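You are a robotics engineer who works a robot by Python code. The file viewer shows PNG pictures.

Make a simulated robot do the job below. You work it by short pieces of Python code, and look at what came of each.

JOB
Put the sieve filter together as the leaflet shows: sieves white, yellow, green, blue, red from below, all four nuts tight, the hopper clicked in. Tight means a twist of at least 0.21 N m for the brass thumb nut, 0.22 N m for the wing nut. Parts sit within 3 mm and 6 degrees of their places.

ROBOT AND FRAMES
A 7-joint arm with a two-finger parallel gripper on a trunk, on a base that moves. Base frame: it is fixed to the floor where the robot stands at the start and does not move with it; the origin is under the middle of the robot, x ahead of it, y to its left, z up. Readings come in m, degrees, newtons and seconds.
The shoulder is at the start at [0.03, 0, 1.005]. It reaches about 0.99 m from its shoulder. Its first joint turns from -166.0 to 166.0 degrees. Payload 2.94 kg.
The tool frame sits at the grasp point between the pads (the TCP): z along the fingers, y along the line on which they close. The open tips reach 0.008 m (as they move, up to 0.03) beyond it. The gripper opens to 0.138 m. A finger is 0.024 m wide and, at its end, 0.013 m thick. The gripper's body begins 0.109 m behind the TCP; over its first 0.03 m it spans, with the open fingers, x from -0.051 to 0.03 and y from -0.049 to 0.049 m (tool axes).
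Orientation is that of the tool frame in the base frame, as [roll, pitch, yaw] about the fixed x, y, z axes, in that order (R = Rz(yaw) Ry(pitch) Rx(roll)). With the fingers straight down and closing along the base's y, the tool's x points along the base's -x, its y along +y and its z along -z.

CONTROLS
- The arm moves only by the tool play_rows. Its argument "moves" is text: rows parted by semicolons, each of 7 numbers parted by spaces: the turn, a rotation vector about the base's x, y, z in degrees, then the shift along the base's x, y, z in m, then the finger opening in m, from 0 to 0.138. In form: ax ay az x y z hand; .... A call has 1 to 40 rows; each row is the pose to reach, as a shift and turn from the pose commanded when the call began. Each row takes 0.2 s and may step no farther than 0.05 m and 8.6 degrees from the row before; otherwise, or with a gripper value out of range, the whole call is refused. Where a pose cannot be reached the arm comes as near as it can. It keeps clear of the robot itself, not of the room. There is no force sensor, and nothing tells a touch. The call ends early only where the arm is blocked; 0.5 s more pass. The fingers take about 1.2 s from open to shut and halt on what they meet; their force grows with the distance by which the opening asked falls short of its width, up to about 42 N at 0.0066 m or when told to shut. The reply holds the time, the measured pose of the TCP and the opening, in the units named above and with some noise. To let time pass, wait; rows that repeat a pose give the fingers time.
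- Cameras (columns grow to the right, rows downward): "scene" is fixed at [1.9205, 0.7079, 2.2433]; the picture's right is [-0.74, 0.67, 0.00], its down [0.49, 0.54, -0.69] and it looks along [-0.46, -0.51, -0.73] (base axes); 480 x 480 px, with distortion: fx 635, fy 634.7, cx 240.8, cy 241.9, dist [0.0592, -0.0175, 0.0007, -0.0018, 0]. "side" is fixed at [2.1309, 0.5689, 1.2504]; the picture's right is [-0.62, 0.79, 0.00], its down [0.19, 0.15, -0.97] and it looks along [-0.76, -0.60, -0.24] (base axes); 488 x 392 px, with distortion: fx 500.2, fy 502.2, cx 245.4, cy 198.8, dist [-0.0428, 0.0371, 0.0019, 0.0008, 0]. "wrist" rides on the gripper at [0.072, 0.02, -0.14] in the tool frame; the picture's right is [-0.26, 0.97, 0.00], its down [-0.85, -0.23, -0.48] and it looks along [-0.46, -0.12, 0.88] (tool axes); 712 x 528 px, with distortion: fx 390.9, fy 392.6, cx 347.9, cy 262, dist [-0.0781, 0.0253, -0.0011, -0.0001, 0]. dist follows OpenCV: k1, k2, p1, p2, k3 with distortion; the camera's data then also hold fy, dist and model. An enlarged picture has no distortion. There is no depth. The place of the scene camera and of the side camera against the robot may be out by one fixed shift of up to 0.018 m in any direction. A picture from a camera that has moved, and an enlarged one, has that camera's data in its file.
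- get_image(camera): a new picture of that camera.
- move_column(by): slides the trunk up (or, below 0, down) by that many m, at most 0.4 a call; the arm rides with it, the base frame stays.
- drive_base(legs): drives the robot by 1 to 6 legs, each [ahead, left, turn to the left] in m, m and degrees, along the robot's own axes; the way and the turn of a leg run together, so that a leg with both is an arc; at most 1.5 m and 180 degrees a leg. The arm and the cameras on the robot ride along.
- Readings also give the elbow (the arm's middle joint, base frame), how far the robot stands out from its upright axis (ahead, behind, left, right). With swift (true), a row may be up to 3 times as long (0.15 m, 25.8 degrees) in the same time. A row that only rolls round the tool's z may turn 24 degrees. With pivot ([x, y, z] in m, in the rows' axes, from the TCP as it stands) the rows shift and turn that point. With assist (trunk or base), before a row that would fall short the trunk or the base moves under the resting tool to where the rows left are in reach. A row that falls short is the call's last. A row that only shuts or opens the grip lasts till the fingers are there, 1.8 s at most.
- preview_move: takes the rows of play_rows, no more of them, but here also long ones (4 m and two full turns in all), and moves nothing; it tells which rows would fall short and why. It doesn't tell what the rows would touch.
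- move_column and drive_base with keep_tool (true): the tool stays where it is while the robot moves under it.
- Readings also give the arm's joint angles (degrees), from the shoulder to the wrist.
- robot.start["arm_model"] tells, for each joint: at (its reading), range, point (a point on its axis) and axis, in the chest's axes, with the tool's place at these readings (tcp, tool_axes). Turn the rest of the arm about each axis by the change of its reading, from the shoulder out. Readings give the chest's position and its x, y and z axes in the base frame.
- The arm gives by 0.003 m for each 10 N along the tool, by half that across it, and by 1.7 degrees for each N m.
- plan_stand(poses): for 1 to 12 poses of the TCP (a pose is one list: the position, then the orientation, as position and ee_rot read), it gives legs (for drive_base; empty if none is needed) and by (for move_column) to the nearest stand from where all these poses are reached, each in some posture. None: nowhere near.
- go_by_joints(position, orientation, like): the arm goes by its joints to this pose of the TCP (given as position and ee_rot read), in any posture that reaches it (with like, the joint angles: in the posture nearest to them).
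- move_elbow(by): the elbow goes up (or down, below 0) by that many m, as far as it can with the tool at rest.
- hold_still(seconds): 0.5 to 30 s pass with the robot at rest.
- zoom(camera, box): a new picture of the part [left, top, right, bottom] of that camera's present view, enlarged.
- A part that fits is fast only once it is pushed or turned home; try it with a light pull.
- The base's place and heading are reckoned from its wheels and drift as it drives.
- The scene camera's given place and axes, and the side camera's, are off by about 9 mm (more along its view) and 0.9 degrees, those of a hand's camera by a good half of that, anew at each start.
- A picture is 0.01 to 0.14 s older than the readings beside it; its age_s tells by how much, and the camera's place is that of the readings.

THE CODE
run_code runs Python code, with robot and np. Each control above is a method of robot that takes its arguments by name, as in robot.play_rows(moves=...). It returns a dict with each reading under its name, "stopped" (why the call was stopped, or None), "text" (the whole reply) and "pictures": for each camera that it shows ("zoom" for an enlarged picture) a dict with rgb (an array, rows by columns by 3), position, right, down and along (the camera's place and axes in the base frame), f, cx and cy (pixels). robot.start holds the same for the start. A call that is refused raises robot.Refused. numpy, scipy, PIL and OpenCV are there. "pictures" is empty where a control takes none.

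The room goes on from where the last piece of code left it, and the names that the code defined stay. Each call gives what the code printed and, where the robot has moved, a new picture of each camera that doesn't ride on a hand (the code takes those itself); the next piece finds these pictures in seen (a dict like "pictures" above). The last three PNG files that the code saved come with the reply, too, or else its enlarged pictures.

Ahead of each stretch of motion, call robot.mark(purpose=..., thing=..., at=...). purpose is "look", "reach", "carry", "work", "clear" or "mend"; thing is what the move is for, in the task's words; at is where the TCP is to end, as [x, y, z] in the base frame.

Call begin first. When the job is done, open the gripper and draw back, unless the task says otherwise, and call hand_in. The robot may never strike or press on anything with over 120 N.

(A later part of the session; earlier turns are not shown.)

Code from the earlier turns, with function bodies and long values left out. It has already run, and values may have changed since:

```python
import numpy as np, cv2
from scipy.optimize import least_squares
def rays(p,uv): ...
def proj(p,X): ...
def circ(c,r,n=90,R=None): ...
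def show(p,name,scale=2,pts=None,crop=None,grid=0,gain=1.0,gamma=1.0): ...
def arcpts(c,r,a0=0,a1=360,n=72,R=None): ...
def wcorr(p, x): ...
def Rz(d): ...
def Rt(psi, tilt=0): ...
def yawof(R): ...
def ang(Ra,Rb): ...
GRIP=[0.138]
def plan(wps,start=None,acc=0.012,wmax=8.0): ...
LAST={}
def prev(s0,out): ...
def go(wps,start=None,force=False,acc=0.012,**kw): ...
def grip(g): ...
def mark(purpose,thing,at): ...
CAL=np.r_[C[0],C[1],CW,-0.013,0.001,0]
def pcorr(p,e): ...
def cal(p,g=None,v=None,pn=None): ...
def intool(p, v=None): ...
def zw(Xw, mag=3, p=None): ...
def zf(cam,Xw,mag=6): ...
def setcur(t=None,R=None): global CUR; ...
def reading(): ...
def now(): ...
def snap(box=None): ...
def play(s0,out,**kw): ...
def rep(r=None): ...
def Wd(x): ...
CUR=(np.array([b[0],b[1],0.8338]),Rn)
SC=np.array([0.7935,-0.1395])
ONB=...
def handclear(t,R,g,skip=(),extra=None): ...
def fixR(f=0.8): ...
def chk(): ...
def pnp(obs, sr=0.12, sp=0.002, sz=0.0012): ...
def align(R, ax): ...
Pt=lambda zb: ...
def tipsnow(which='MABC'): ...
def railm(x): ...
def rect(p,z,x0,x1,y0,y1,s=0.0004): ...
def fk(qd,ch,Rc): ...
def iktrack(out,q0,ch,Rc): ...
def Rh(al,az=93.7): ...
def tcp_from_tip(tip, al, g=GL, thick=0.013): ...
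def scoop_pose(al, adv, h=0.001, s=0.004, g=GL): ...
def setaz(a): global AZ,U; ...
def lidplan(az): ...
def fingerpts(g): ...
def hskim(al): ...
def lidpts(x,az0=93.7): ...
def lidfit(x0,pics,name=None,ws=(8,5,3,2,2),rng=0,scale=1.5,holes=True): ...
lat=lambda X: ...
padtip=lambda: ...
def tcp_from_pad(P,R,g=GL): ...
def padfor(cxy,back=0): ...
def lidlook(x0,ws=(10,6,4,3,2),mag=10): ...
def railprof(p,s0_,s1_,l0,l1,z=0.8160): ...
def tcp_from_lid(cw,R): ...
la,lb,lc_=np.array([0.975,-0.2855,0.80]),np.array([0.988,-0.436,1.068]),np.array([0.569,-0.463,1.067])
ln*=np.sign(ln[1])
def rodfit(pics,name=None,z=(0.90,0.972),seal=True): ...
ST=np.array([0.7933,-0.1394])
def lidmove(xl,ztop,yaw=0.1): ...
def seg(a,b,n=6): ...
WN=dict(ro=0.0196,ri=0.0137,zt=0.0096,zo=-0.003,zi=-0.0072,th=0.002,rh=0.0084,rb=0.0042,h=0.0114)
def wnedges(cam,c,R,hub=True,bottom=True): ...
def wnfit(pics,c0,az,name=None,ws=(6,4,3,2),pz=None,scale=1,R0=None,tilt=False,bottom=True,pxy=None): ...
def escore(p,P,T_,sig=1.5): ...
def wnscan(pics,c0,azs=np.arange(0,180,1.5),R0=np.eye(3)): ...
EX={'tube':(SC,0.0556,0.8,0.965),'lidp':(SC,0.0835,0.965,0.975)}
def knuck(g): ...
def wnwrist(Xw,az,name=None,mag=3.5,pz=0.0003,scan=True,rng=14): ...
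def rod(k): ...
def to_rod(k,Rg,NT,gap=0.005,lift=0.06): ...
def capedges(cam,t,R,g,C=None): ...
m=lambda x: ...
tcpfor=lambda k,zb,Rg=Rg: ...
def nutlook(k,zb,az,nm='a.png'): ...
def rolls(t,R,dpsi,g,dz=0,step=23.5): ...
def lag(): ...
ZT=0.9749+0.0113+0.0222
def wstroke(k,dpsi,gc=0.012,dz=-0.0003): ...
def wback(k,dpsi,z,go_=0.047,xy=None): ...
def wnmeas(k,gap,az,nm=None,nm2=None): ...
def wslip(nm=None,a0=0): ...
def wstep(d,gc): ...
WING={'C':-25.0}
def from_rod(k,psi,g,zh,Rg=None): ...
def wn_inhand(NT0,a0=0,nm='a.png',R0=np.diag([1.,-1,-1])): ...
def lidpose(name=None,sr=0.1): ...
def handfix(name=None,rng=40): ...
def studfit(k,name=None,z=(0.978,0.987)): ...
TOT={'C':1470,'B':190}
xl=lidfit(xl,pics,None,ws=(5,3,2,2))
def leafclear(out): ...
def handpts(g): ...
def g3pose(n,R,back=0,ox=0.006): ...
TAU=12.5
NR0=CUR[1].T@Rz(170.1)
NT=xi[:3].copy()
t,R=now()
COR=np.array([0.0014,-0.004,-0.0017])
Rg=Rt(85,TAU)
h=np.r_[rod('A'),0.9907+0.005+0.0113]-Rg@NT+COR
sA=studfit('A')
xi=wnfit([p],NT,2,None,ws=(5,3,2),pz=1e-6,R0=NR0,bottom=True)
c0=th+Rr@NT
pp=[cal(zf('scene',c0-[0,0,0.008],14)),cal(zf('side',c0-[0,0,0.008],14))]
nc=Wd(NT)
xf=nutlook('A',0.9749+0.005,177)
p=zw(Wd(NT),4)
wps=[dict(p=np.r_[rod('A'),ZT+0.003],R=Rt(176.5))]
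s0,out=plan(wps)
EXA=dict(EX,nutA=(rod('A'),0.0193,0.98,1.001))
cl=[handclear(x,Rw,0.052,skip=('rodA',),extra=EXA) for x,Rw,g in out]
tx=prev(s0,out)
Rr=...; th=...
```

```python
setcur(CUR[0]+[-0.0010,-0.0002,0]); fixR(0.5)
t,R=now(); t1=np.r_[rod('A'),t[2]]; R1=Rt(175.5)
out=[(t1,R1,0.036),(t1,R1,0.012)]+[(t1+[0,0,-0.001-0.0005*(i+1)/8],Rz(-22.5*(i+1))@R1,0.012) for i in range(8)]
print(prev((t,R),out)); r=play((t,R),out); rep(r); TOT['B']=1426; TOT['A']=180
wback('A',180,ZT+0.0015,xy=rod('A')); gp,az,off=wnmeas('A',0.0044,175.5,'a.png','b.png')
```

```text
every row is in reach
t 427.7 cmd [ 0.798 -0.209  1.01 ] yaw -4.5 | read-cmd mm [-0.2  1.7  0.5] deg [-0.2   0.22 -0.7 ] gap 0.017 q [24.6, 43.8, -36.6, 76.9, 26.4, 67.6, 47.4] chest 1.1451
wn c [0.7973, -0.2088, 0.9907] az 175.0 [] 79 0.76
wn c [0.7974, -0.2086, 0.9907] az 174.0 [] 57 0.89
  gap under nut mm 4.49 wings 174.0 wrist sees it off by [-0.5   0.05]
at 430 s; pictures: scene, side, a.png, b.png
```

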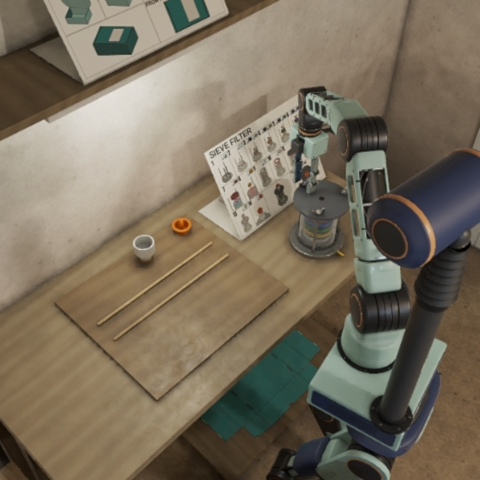

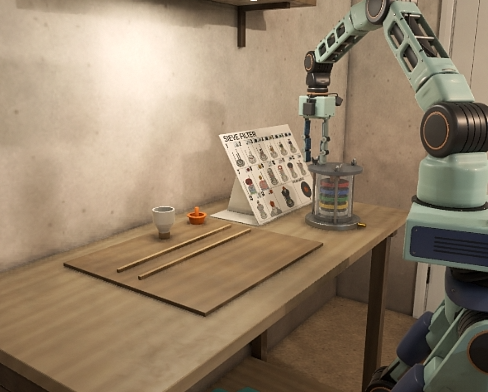

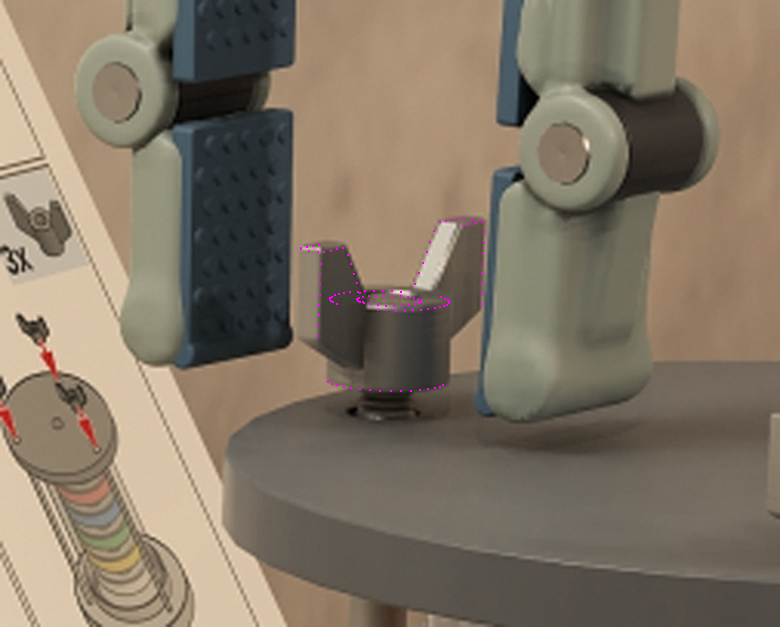

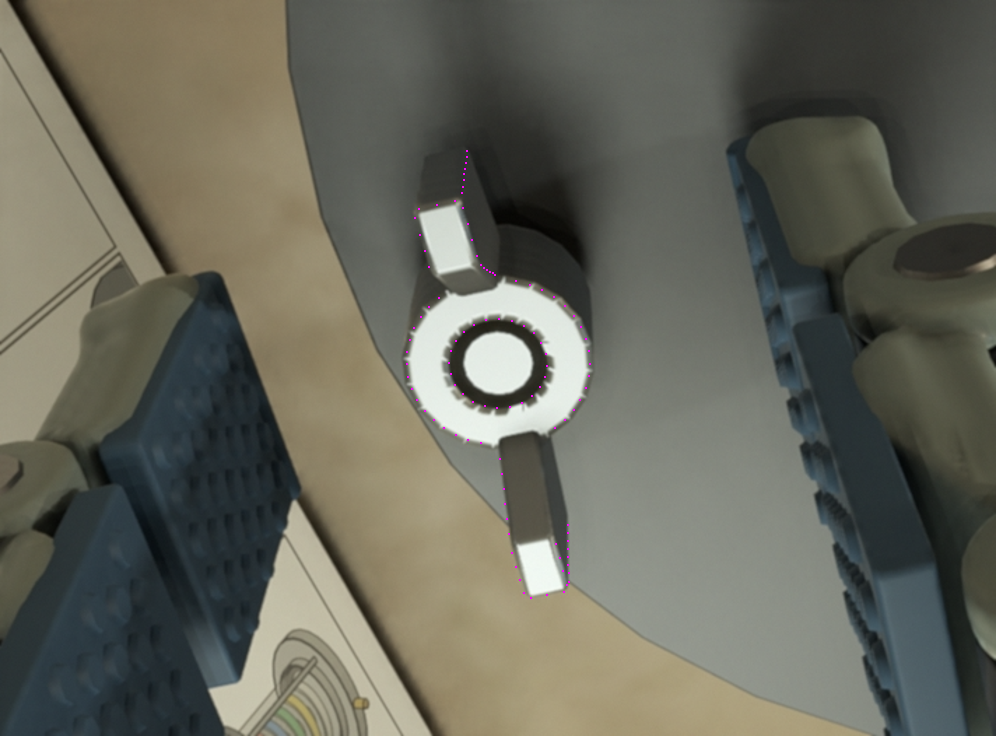

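```python
LA=[]
for i in range(6):
    l=wstroke('A',-180); TOT['A']+=180; LA.append(l)
    if l>0.3: print('lag high'); break
    wback('A',180,ZT+0.0008,xy=rod('A'))
    gp,az,off=wnmeas('A',0.005-TOT['A']/360*0.00125,175,'a.png','b.png')
    if abs(az-175)>8: break
print(TOT,np.mean(LA))
```

```text
stroke to -4 lag [ 0.11  0.39 -0.59] gap 0.0174 t 433.2 q3,q7 -36.9 47.5
wn c [0.7973, -0.2087, 0.99] az 174.4 [] 84 0.77
wn c [0.7972, -0.2084, 0.99] az 173.1 [] 70 0.93
  gap under nut mm 3.78 wings 173.1 wrist sees it off by [-0.66  0.21]
  stroke to -4 lag [-0.05  0.39 -0.58] gap 0.0171 t 438.6 q3,q7 -37.8 46.9
wn c [0.7973, -0.2087, 0.9894] az 174.3 [] 74 0.76
wn c [0.7971, -0.2085, 0.9894] az 173.3 [] 65 0.92
  gap under nut mm 3.16 wings 173.3 wrist sees it off by [-0.77  0.11]
  stroke to -4 lag [ 0.11  0.43 -0.38] gap 0.0172 t 444.0 q3,q7 -36.3 47.4
wn c [0.7973, -0.2087, 0.9887] az 174.0 [] 72 0.86
wn c [0.7974, -0.2083, 0.9887] az 172.5 [] 58 0.84
  gap under nut mm 2.51 wings 172.5 wrist sees it off by [-0.5   0.37]
  stroke to -4 lag [-0.1   0.35 -0.2 ] gap 0.0173 t 449.3 q3,q7 -36.7 47.2
wn c [0.7973, -0.2087, 0.9882] az 173.5 [] 81 0.77
wn c [0.7974, -0.2084, 0.9882] az 172.5 [] 55 0.87
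  gap under nut mm 1.95 wings 172.5 wrist sees it off by [-0.46  0.24]
  stroke to -4 lag [-0.02  0.1  -0.37] gap 0.0173 t 454.7 q3,q7 -36.9 47.1
wn c [0.7973, -0.2087, 0.9875] az 173.8 [] 91 0.71
wn c [0.7972, -0.2085, 0.9875] az 172.2 [] 55 0.80
  gap under nut mm 1.32 wings 172.2 wrist sees it off by [-0.69  0.15]
  stroke to -4 lag [ 0.12  0.36 -0.5 ] gap 0.0174 t 460.5 q3,q7 -37.4 47.0
wn c [0.7973, -0.2086, 0.9869] az 173.7 [] 80 0.80
wn c [0.7976, -0.2082, 0.9869] az 172.2 [] 53 0.89
  gap under nut mm 0.71 wings 172.2 wrist sees it off by [-0.34  0.46]
{'C': 1470, 'B': 1426, 'A': 1260} -0.43669210908337347
at 463 s; pictures: scene, side, a.png, b.png
```

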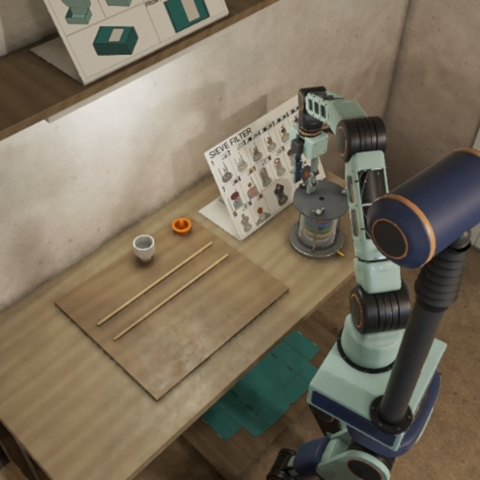

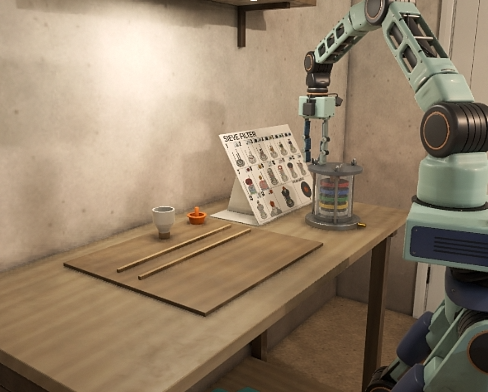

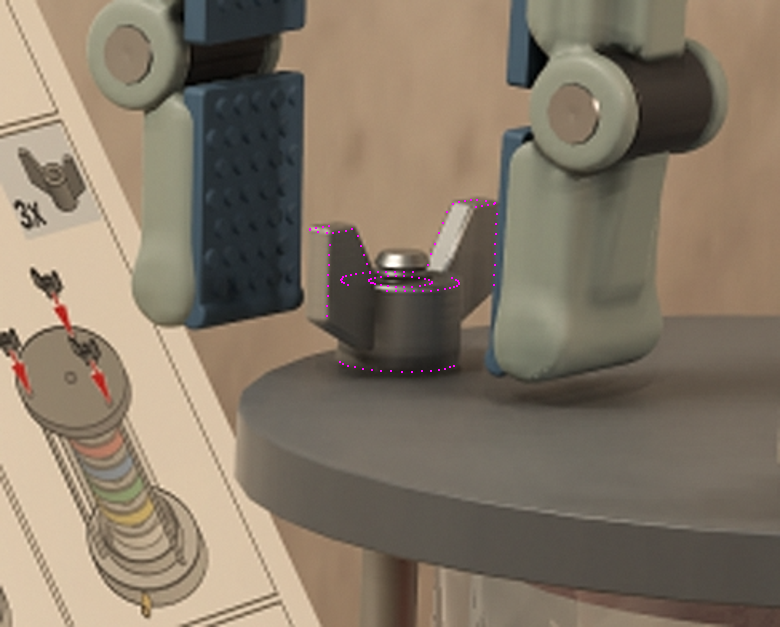

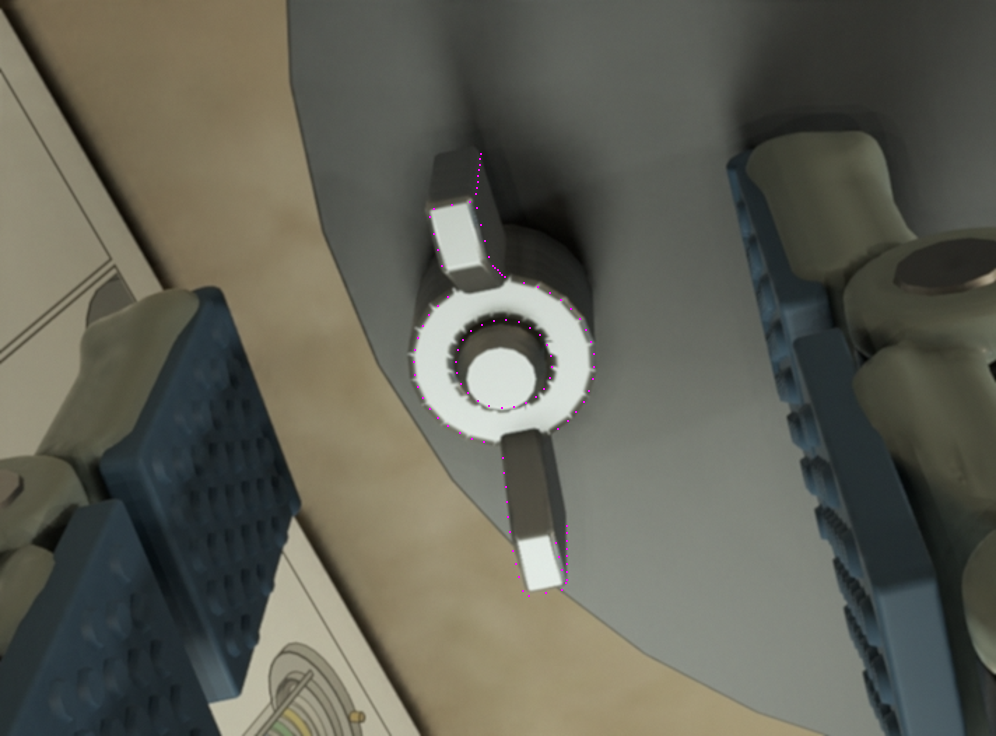

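```python
l0=wstroke('A',-140,0.009); s0_=wslip('b.png'); print('slip',s0_)
base=-0.35
for i in range(5):
    l,s=wstep(-20,0.009)
    if l-base>0.75 or s-s0_>15: break
pics=[cal(zf('scene',np.r_[SC,0.97],6)),cal(zf('side',np.r_[SC,0.965],6))]
xl=lidfit(xl,pics,'a.png',ws=(5,3,2,2)); ci,Ri,Hi=lidpts(xl); print('lid top at A,B,C mm',[round((h[2]-0.9749)*1e3,2) for h in Hi])
```

```text
stroke to 36 lag [-0.33  0.28 -0.56] gap 0.0173 t 466.1 q3,q7 -28.1 11.2
slip -2.874523811276881
  step to 16 lag [-0.15  0.4  -0.5 ] slip -1.9 gap 0.0173 t 467.0 q3,q7 -32.2 29.3
  step to -4 lag [0.21 0.36 0.12] slip 8.3 gap 0.0167 t 468.2 q3,q7 -37.6 46.5
  step to -24 lag [-0.04 -0.15  0.29] slip 14.4 gap 0.0163 t 469.0 q3,q7 -41.2 64.3
lid c [0.7932, -0.1394, 0.9748] tilt deg [-0.08  0.24] yaw -1.18 n 346 inl 0.84
lid top at A,B,C mm [np.float64(-0.05), np.float64(0.08), np.float64(-0.42)]
at 469 s; pictures: scene, side, b.png, a.png
```

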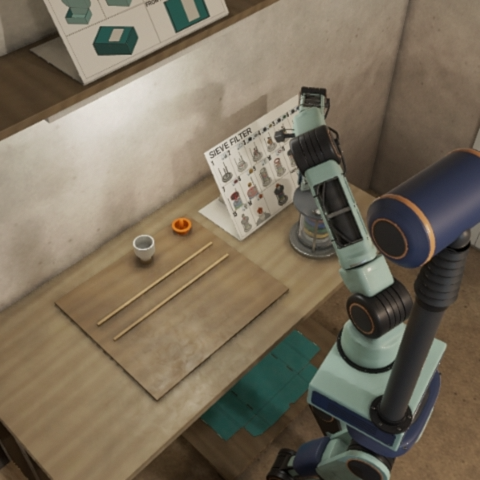

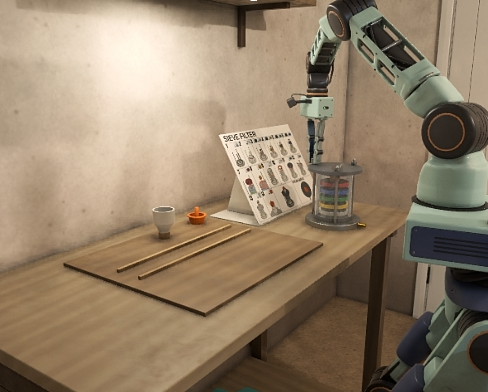

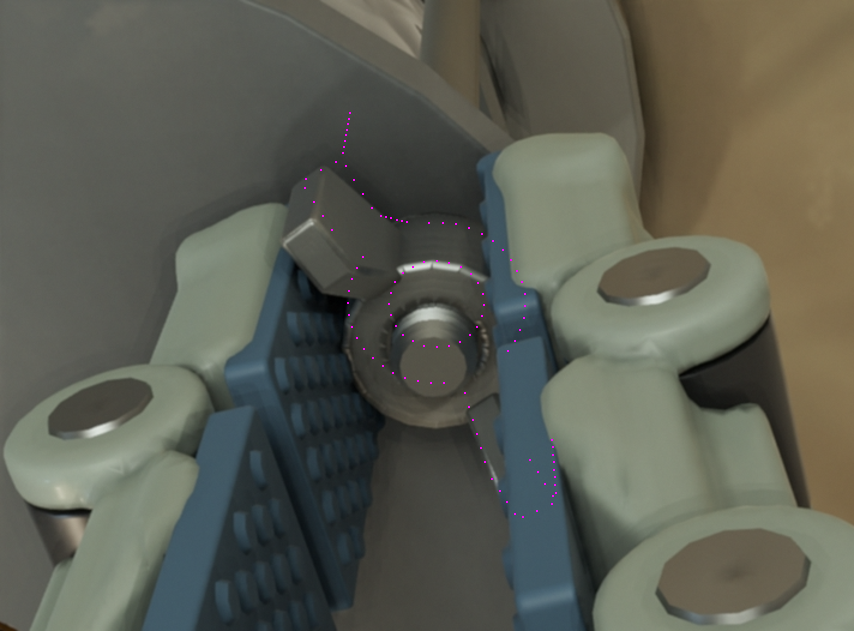

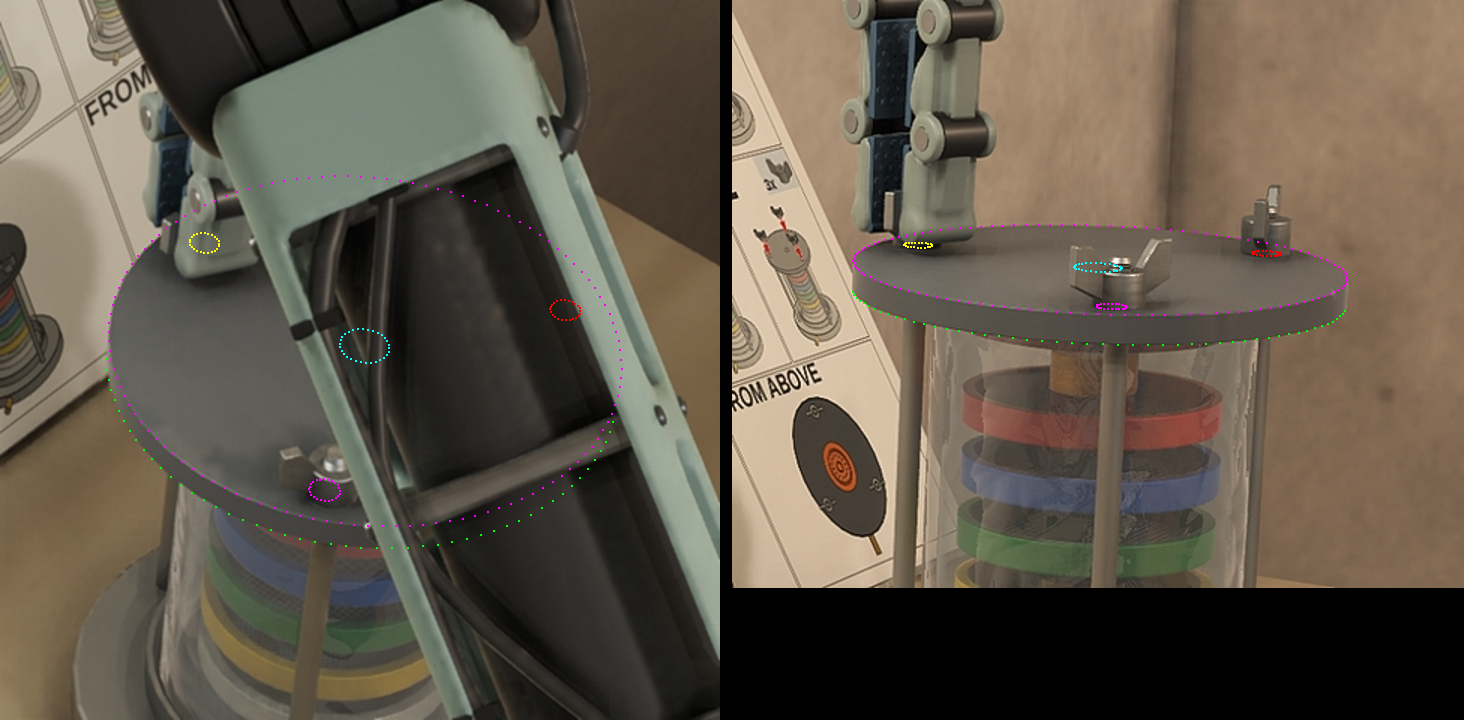

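```python
src='''
def springback(w0,w1,name=None):
    # pose change of the hand between two wrist pictures, from tracked background points
    a=cv2.cvtColor(w0['rgb'],cv2.COLOR_RGB2GRAY); b=cv2.cvtColor(w1['rgb'],cv2.COLOR_RGB2GRAY)
    mask=np.full(a.shape,255,np.uint8); q=intool(w0)
    for g in (0.016,0.035):
        P=np.vstack([v for k,v in handpts(g).items() if k[0]=='f']); P=P[P[:,2]>-0.10]
        for u,v in proj(q,P):
            if abs(u)<2000 and abs(v)<2000: cv2.circle(mask,(int(u),int(v)),26,0,-1)
    mask[495:]=0
    p0=cv2.goodFeaturesToTrack(a,400,0.01,7,mask=mask); p1,ok,er=cv2.calcOpticalFlowPyrLK(a,b,p0,None,winSize=(17,17),maxLevel=2)
    pb,ok2,_=cv2.calcOpticalFlowPyrLK(b,a,p1,None,winSize=(17,17),maxLevel=2)
    k=(ok[:,0]>0)&(ok2[:,0]>0)&(np.linalg.norm(pb-p0,axis=2)[:,0]<0.3); u0=p0[k,0]; u1=p1[k,0]
    pc=cal(w0); o=np.array(pc['position']); v=rays(pc,u0); X=[]
    for d in v:
        x=o+d*(0.975-o[2])/d[2]
        if np.linalg.norm(x[:2]-ST)>0.087:
            x=o+d*(0.801-o[2])/d[2]; s=((la-o)@ln)/(d@ln); y=o+d*s
            if s>0 and 0.80<y[2]<1.07 and 0.55<y[0]<0.99: x=y
            elif x[1]>0.045-(1.15-x[0])*0.065: x=o+d*(0.0-o[2])/d[2]
        X.append(x)
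    X=np.array(X); f=lambda e:np.r_[(proj(wcorr(pcorr(w0,e),CAL[12:18]),X)-u1).ravel(),e[:3]/0.002]
    s=least_squares(f,np.zeros(6),loss='cauchy',f_scale=0.3,x_scale='jac'); e=s.x
    print('springback: n',len(X),'shift mm',np.round(e[:3]*1e3,2),'turn deg',np.round(np.degrees(e[3:]),2),'med px %.2f'%np.median(np.abs(s.fun)),'=> %.2f N m'%(-np.degrees(e[5])/1.7))
    if name: show(w1,name,1.4,pts=[u1])
    return e
'''
open('lib12.py','a').write(src); exec(src)
w0=snap(); l0=lag(); mark('clear','wing nut',np.r_[rod('A'),1.04]); grip(0.035); w1=snap(); print('lag before/after',l0,lag())
e=springback(w0,w1,'a.png')
x=wnwrist(np.r_[rod('A'),0.9862],5,'b.png',pz=1e-6); WING['A']=np.degrees(x[3])
```

```text
t 470.4 cmd [ 0.798 -0.209  1.009] yaw -24.5 | read-cmd mm [ 1.4  2.7 -0.3] deg [-0.01 -0.11  0.26] gap 0.0354 q [22.2, 45.3, -41.2, 76.7, 30.2, 69.1, 64.3] chest 1.1455
lag before/after 0.2946563481076598 0.26203560810703086
springback: n 244 shift mm [-0.92  0.82  1.04] turn deg [ 0.02  0.   -0.23] med px 0.19 => 0.13 N m
wn c [0.7961, -0.2081, 0.9862] az -1.5 [] 62 0.90
at 470 s; pictures: scene, side, a.png, b.png
```

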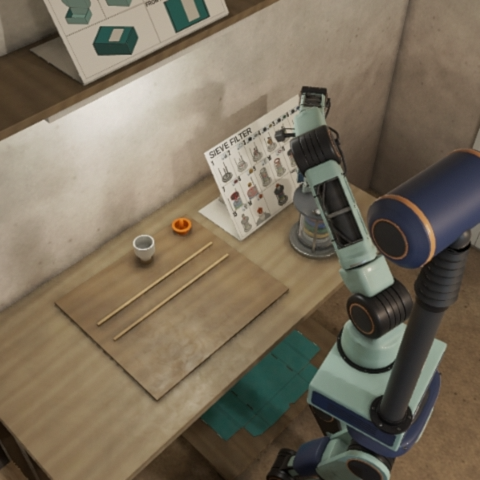

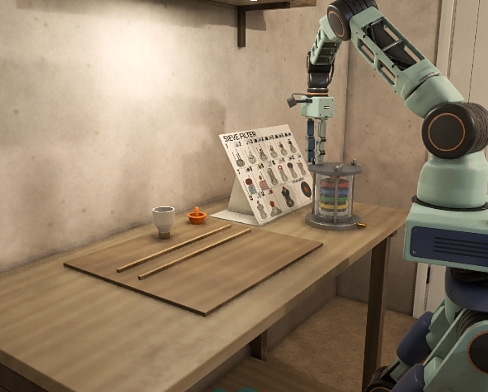

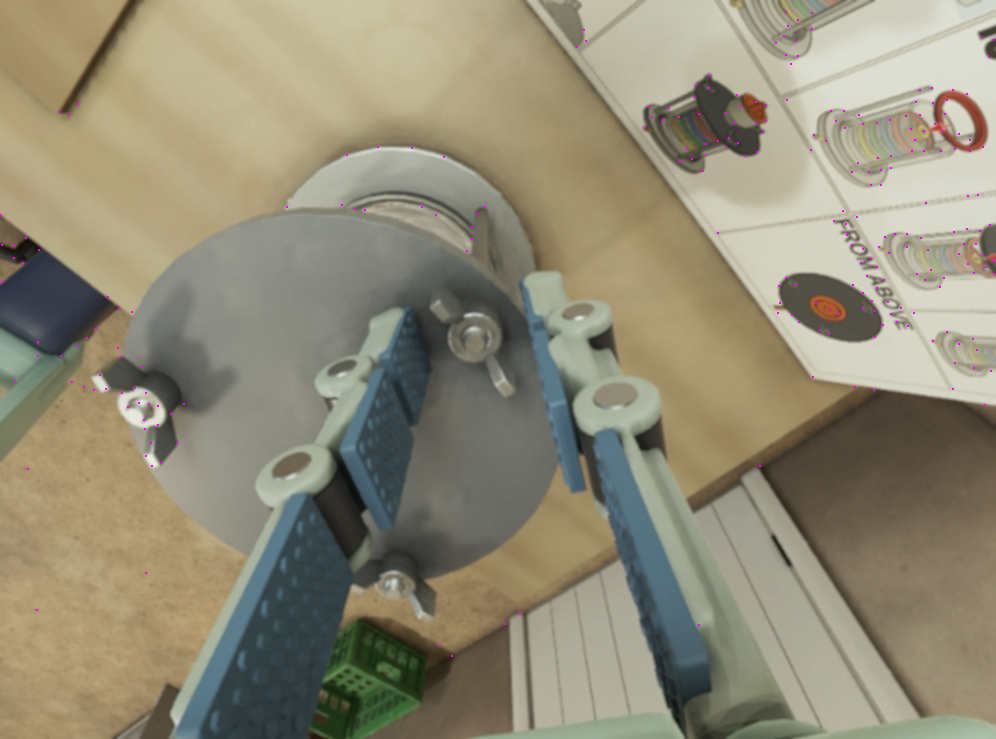

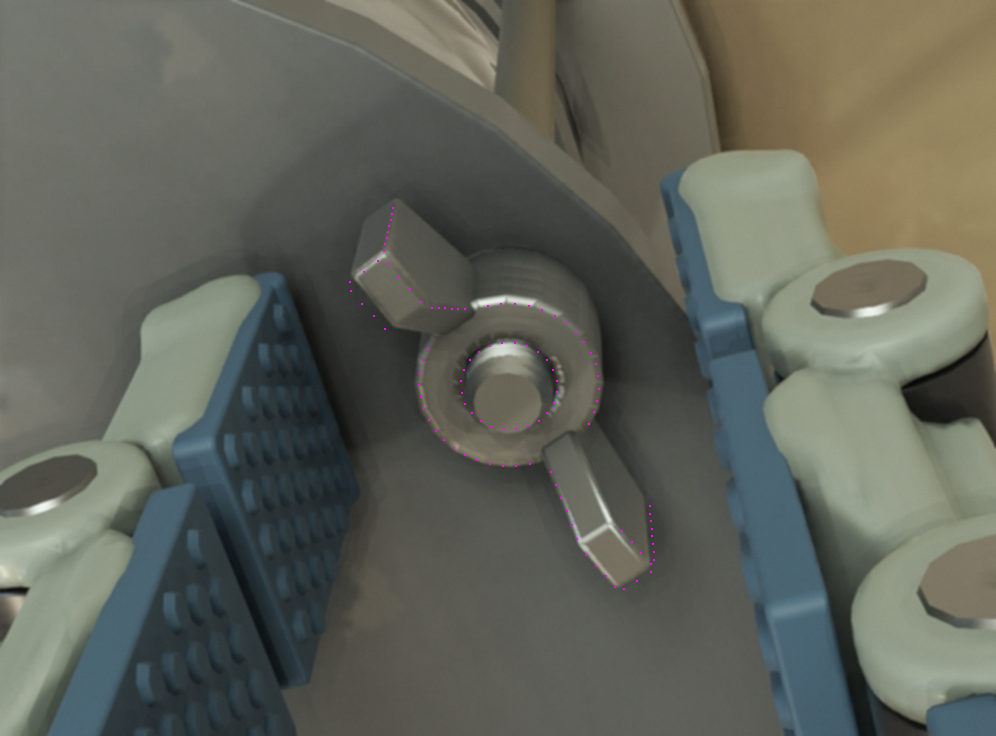

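```python
src='''
def wang(k,az,nm=None):
    # wing direction in the world, from the wrist camera (hub found first)
    Xw=np.r_[rod(k),0.9862]; p=cal(zw(Xw,4)); best=None
    for dx in np.arange(-0.003,0.0031,0.0005):
        for dy in np.arange(-0.003,0.0031,0.0005):
            X0=Xw+[dx,dy,0]; sc=escore(p,*arcpts(X0,WN['rh'],n=36))+escore(p,*arcpts(X0+[0,0,0.0045],0.003,n=20))
            if best is None or sc>best[0]: best=(sc,X0)
    a=wnscan([p],best[1],np.arange(az-25,az+25.1,1.0))
    x=wnfit([p],best[1],a,nm,ws=(4,3,2),pz=1e-6,scale=1.3,bottom=False); return np.degrees(x[3]),x[:2]-rod(k)
def tstep(k,d,gc=0.009,close=False):
    t,R=now(); r=play((t,R),([(t,R,gc)] if close else [])+rolls(t,R,d,gc,0,step=6))
    if r['stopped']: raise RuntimeError(r['stopped'])
    da=ang(CUR[1],reading()[1]); a,off=wang(k,WING[k]+d*0.6,'b.png')
    print('  hand %.1f lag'%yawof(CUR[1]),np.round(da,2),'wings %.1f (turned %.1f)'%(a,a-WING[k]),'off',np.round(off*1e3,1),'gap',r['finger_gap'],'t',r['t']); WING[k]=a; return da[2],r['finger_gap']
'''
open('lib12.py','a').write(src); exec(src)
mark('work','wing nut',np.r_[rod('A'),1.009])
t,R=now(); setcur(t+[0.0012,-0.0004,0]); t,R=now(); t1=np.r_[rod('A'),t[2]]
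r=play((t,R),[(t1,R,0.028),(t1,R,0.009)])
for i in range(3):
    l,gq=tstep('A',-10)
    if l>0.95 or gq>0.0178: break
```

```text
wn c [0.7973, -0.2081, 0.9862] az -11.8 [] 45 0.84
  hand -34.5 lag [-0.11 -0.19  0.49] wings -11.8 (turned -10.3) off [-0.6  0.5] gap 0.016 t 472.2
wn c [0.7973, -0.2082, 0.9862] az -20.7 [] 49 0.80
  hand -44.5 lag [-0.14 -0.04  0.27] wings -20.7 (turned -8.9) off [-0.6  0.4] gap 0.016 t 473.0
wn c [0.7974, -0.2082, 0.9862] az -29.9 [] 42 0.88
  hand -54.5 lag [-0.25 -0.09  0.74] wings -29.9 (turned -9.2) off [-0.5  0.5] gap 0.016 t 473.7
at 474 s; pictures: scene, side, b.png
```

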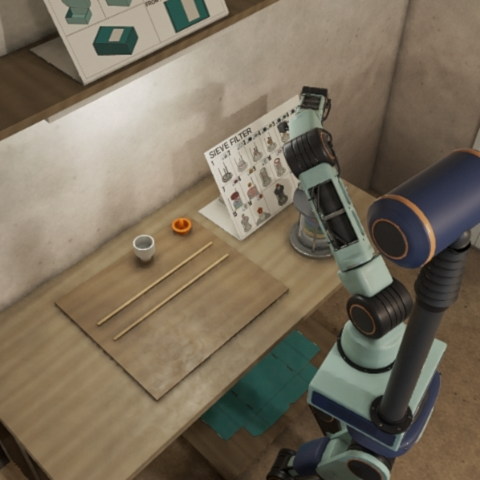

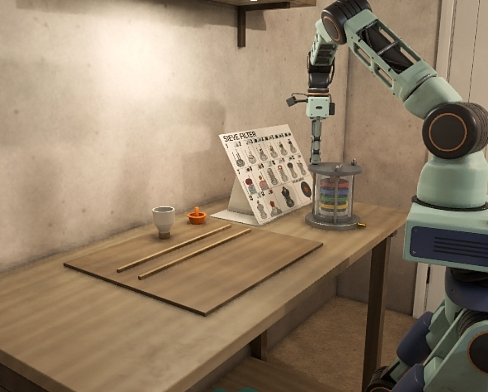

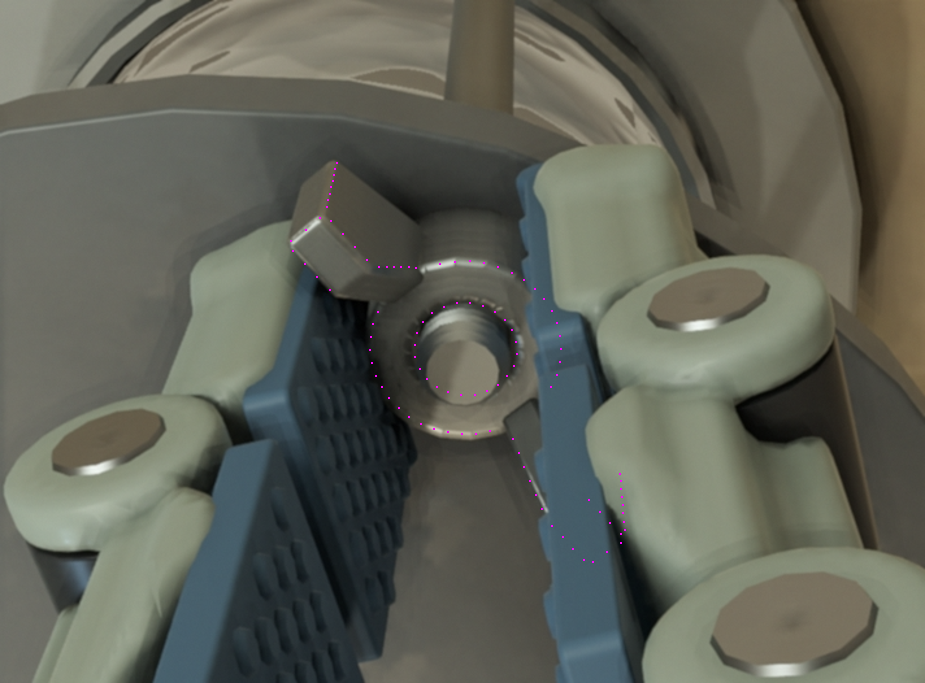

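```python
pl_=0.74
for i in range(4):
    l,gq=tstep('A',-10)
    if (l+pl_)/2>0.92 or l>1.15 or gq>0.0178: break
    pl_=l
print(LAST['r']['joint angles'])
```

```text
wn c [0.7975, -0.208, 0.9862] az -39.4 [] 46 0.80
  hand -64.5 lag [-0.12 -0.1   0.95] wings -39.4 (turned -9.5) off [-0.4  0.7] gap 0.016 t 474.4
wn c [0.7979, -0.208, 0.9862] az -49.4 [] 42 0.79
  hand -74.5 lag [-0.33 -0.06  0.98] wings -49.4 (turned -10.0) off [-0.   0.7] gap 0.016 t 475.1
[17.8, 48.6, -50.3, 76.9, 37.7, 71.5, 109.0]
at 475 s; pictures: scene, side, b.png
```

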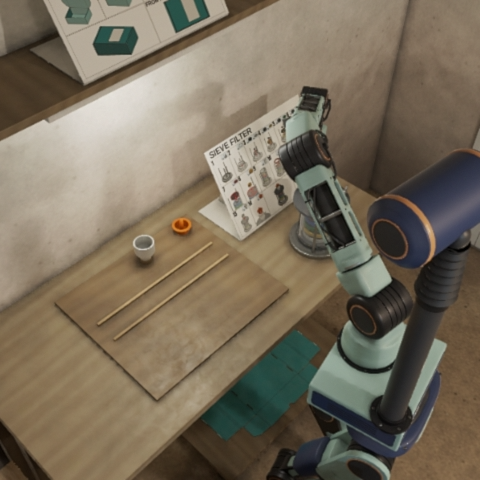

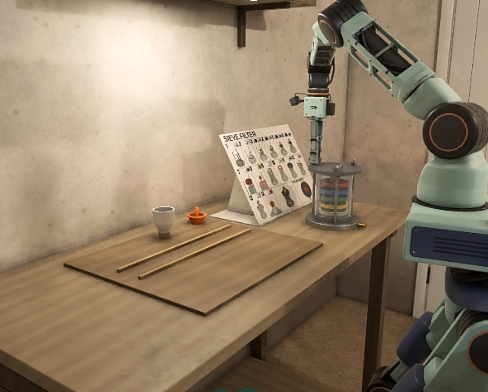

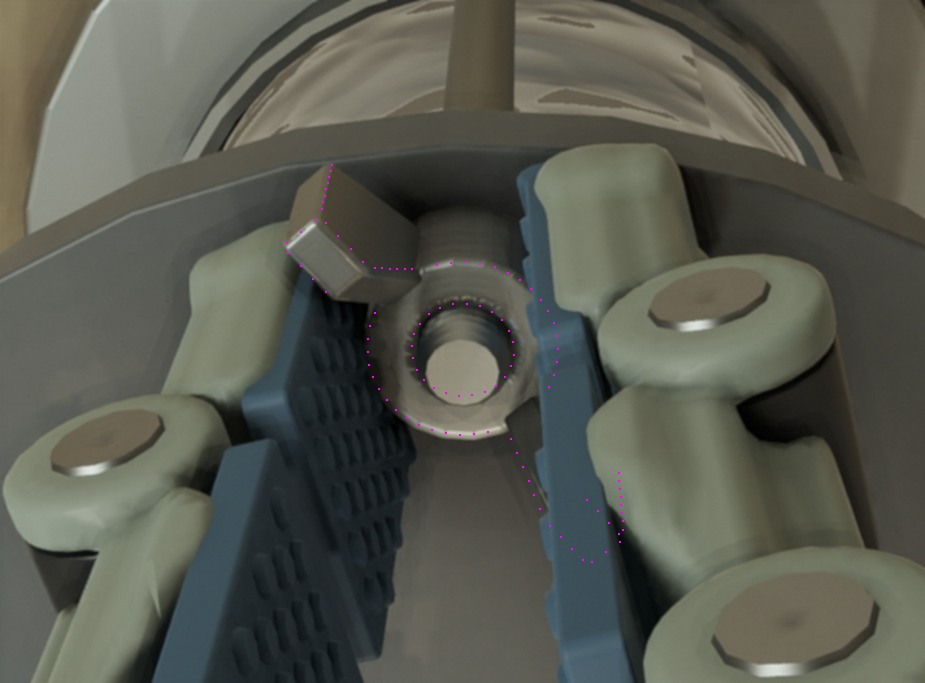

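```python
w0=snap(); l0=lag(); mark('clear','wing nut',np.r_[rod('A'),1.04]); grip(0.04); w1=snap(); print('lag before/after',l0,lag())
e=springback(w0,w1,'a.png')
a,off=wang('A',WING['A'],'b.png'); print(a-WING['A']); WING['A']=a
pics=[cal(zf('scene',np.r_[SC,0.97],6)),cal(zf('side',np.r_[SC,0.965],6))]
xl=lidfit(xl,pics,'c.png',ws=(5,3,2,2)); ci,Ri,Hi=lidpts(xl); print('lid top at A,B,C mm',[round((h[2]-0.9749)*1e3,2) for h in Hi])
```

```text
t 475.8 cmd [ 0.798 -0.209  1.009] yaw -74.5 | read-cmd mm [1.1 1.6 0.3] deg [-0.2  -0.09 -0.03] gap 0.0404 q [17.7, 48.7, -50.5, 76.9, 37.9, 71.5, 110.0] chest 1.145
lag before/after 0.9777048738992642 -0.02518213721727126
springback: n 211 shift mm [ 0.11  0.02 -0.15] turn deg [-0.01 -0.   -1.06] med px 0.14 => 0.62 N m
wn c [0.7977, -0.2082, 0.9862] az -48.2 [] 51 0.75
1.2199345598607394
lid c [0.7931, -0.1396, 0.9748] tilt deg [-0.01  0.21] yaw -1.58 n 313 inl 0.85
lid top at A,B,C mm [np.float64(-0.13), np.float64(0.08), np.float64(-0.37)]
at 476 s; pictures: scene, side, a.png, b.png, c.png
```

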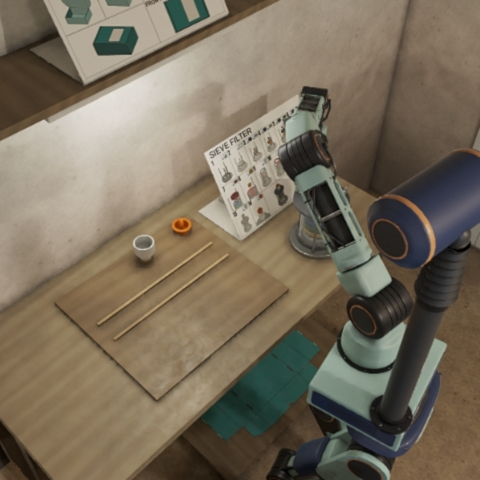

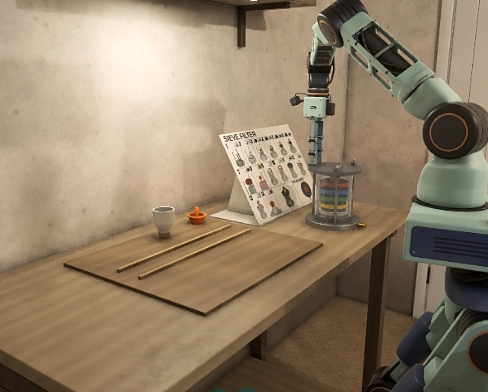

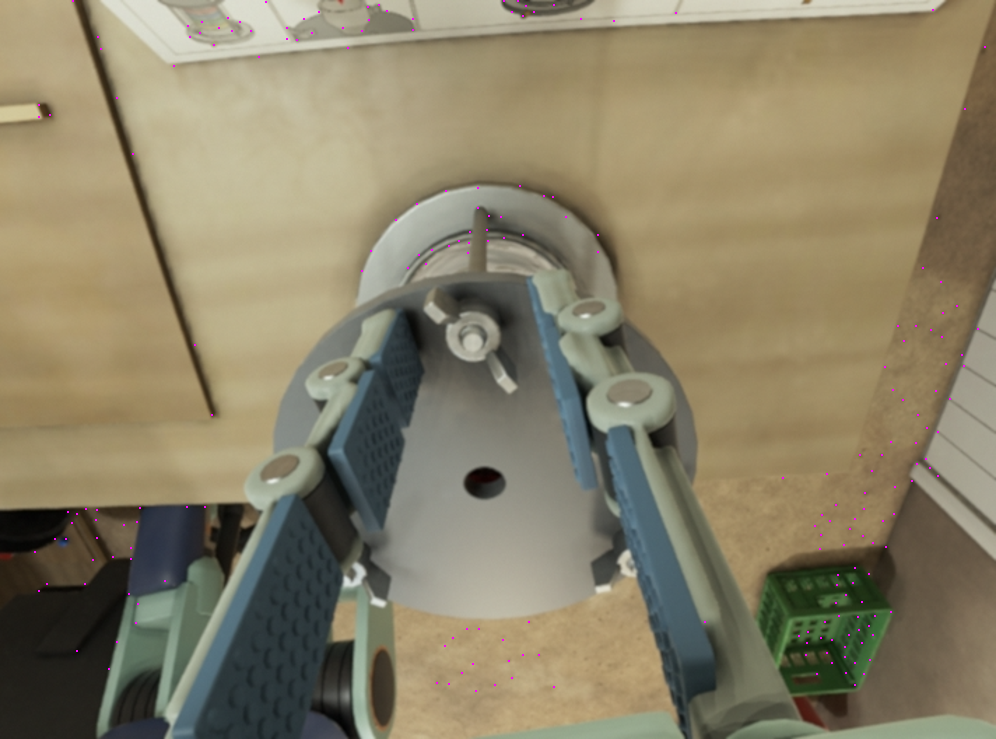

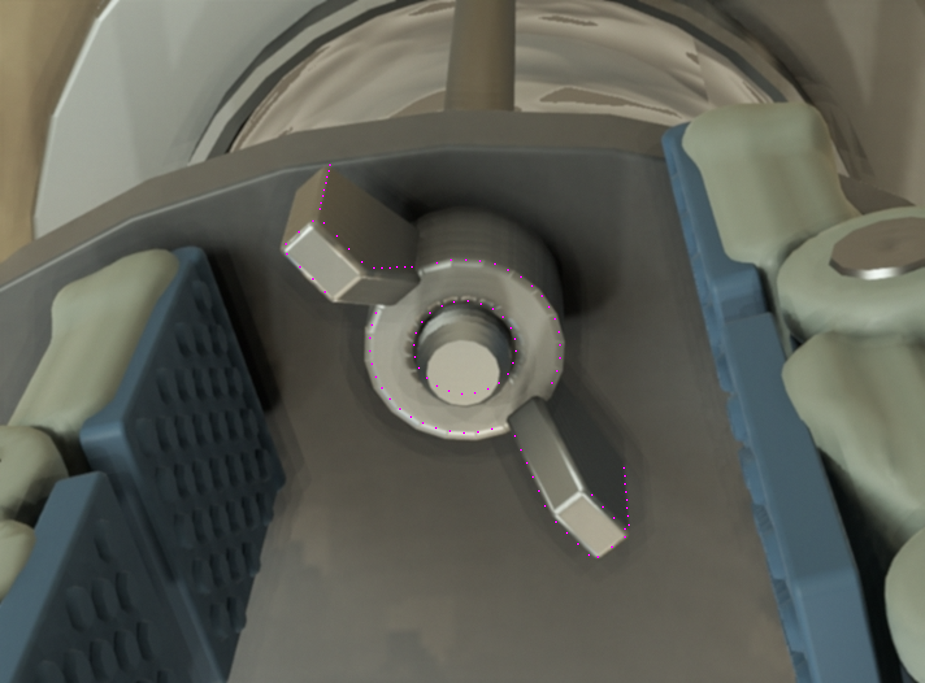

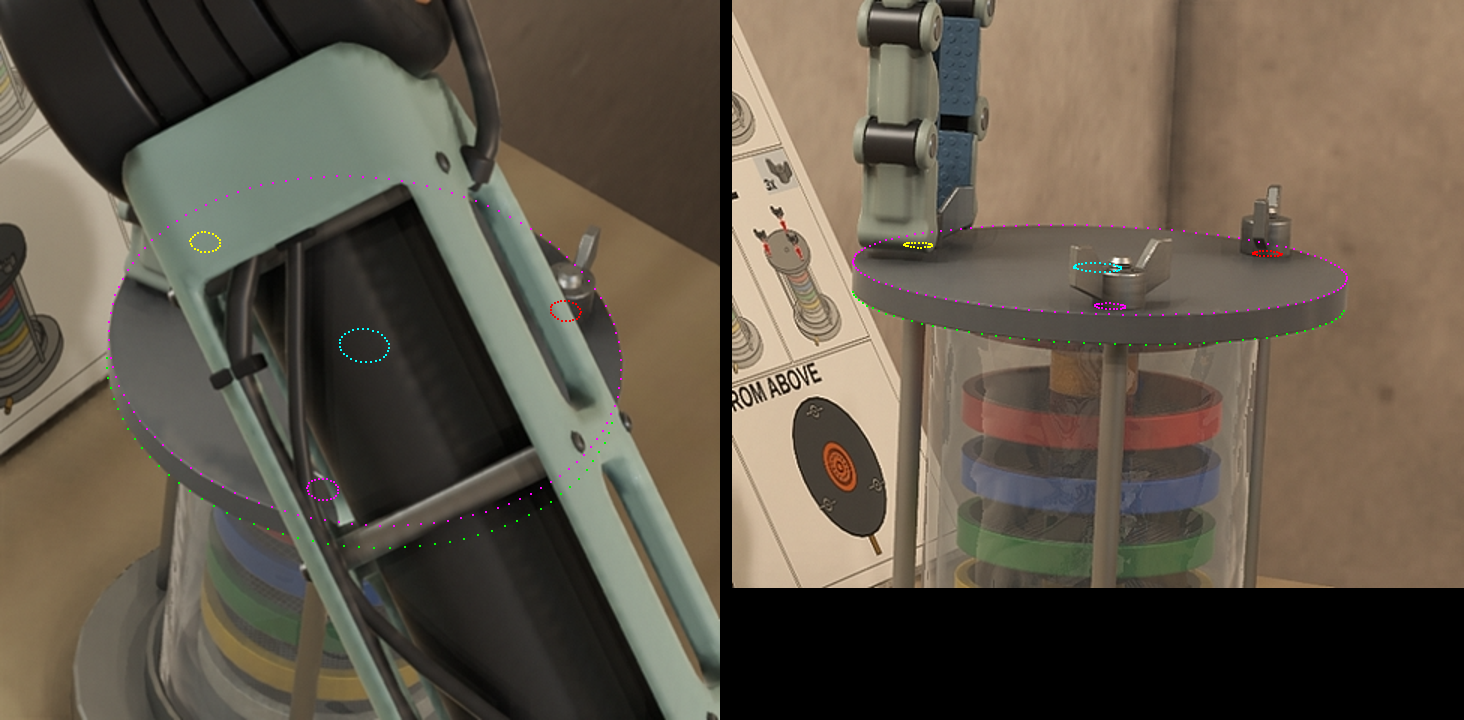

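```python
EX['nutA']=(rod('A'),0.02,0.975,0.9965); TORQ={'A':0.62}
src='''
def hopto(k,psi,g=0.04):
    t,R=now(); h=np.r_[rod(k),ZT+0.0008]; y0=yawof(R)
    wps=[dict(p=np.r_[t[:2],1.046],v=0.025,b=0.014,R=Rt(y0+(psi-y0)*0.05)),dict(p=np.r_[h[:2],1.046],R=Rt(psi),g=g,b=0.014),dict(p=h,v=0.02)]
    s0,out=plan(wps); print('clear',[handclear(x,Rw,gg,skip=('rodA','rodB','rodC'),extra={n:v for n,v in EX.items() if n[:3]=='nut'})[0] for x,Rw,gg in out])
    mark('reach','wing nut',h); go(wps)
    a,off=wang(k,WING[k],'a.png'); print('wings',a,'off',off*1e3); WING[k]=a; return off
def regrip(k,off):
    setcur(CUR[0]-np.r_[off,0]); t,R=now(); t1=np.r_[rod(k),t[2]]; R1=Rt(WING[k]-23)
    mark('work','wing nut',t1); r=play((t,R),[(t1,R1,0.028),(t1,R1,0.009)]); print('closed',r['finger_gap'],'lag %.2f'%lag())
def letgo(k):
    w0=snap(); l0=lag(); mark('clear','wing nut',np.r_[rod(k),1.04]); grip(0.04); w1=snap(); print('lag before/after %.2f %.2f'%(l0,lag()))
    e=springback(w0,w1,'c.png'); TORQ[k]=-np.degrees(e[5])/1.7
    a,off=wang(k,WING[k],'b.png'); WING[k]=a
'''
open('lib12.py','a').write(src); exec(src)
off=hopto('B',WING['B']-23)
if np.linalg.norm(off)<0.003:
    regrip('B',off); l,gq=tstep('B',-30); pl_=l
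    for i in range(4):
        if l>1.1 or gq>0.0178: break
        l,gq=tstep('B',-10)
        if (l+pl_)/2>0.8: break
        pl_=l
```

```text
clear [-0.0, 0.0124, 0.0189, 0.0195, 0.0215, 0.0263, 0.0286, 0.0202, 0.0195, 0.0195, 0.0177, 0.0072, -0.0, -0.0]
t 479.1 cmd [ 0.731 -0.109  1.009] yaw -4.8 | read-cmd mm [ 0.4  2.2 -0.2] deg [-0.06  0.11 -0.08] gap 0.0404 q [32.2, 38.1, -38.6, 87.7, 25.6, 63.1, 34.1] chest 1.145
wn c [0.7306, -0.1098, 0.9862] az 18.3 [] 49 0.76
wings 18.325051027169717 off [-0.414 -1.052]
closed 0.016 lag -0.14
wn c [0.7314, -0.1088, 0.9862] az -10.7 [] 55 0.87
  hand -34.7 lag [0.06 0.07 0.26] wings -10.7 (turned -29.1) off [ 0.4 -0. ] gap 0.016 t 481.7
wn c [0.7308, -0.1086, 0.9862] az -19.8 [] 52 0.69
  hand -44.7 lag [ 0.07 -0.03  0.68] wings -19.8 (turned -9.1) off [-0.3  0.2] gap 0.016 t 482.4
wn c [0.7308, -0.1083, 0.9862] az -29.2 [] 55 0.67
  hand -54.7 lag [ 0.09 -0.05  0.87] wings -29.2 (turned -9.4) off [-0.2  0.5] gap 0.0162 t 483.1
wn c [0.7309, -0.1083, 0.9862] az -38.3 [] 42 0.79
  hand -64.7 lag [ 0.11 -0.18  1.29] wings -38.3 (turned -9.1) off [-0.1  0.5] gap 0.0162 t 483.8
at 484 s; pictures: scene, side, a.png, b.png
```

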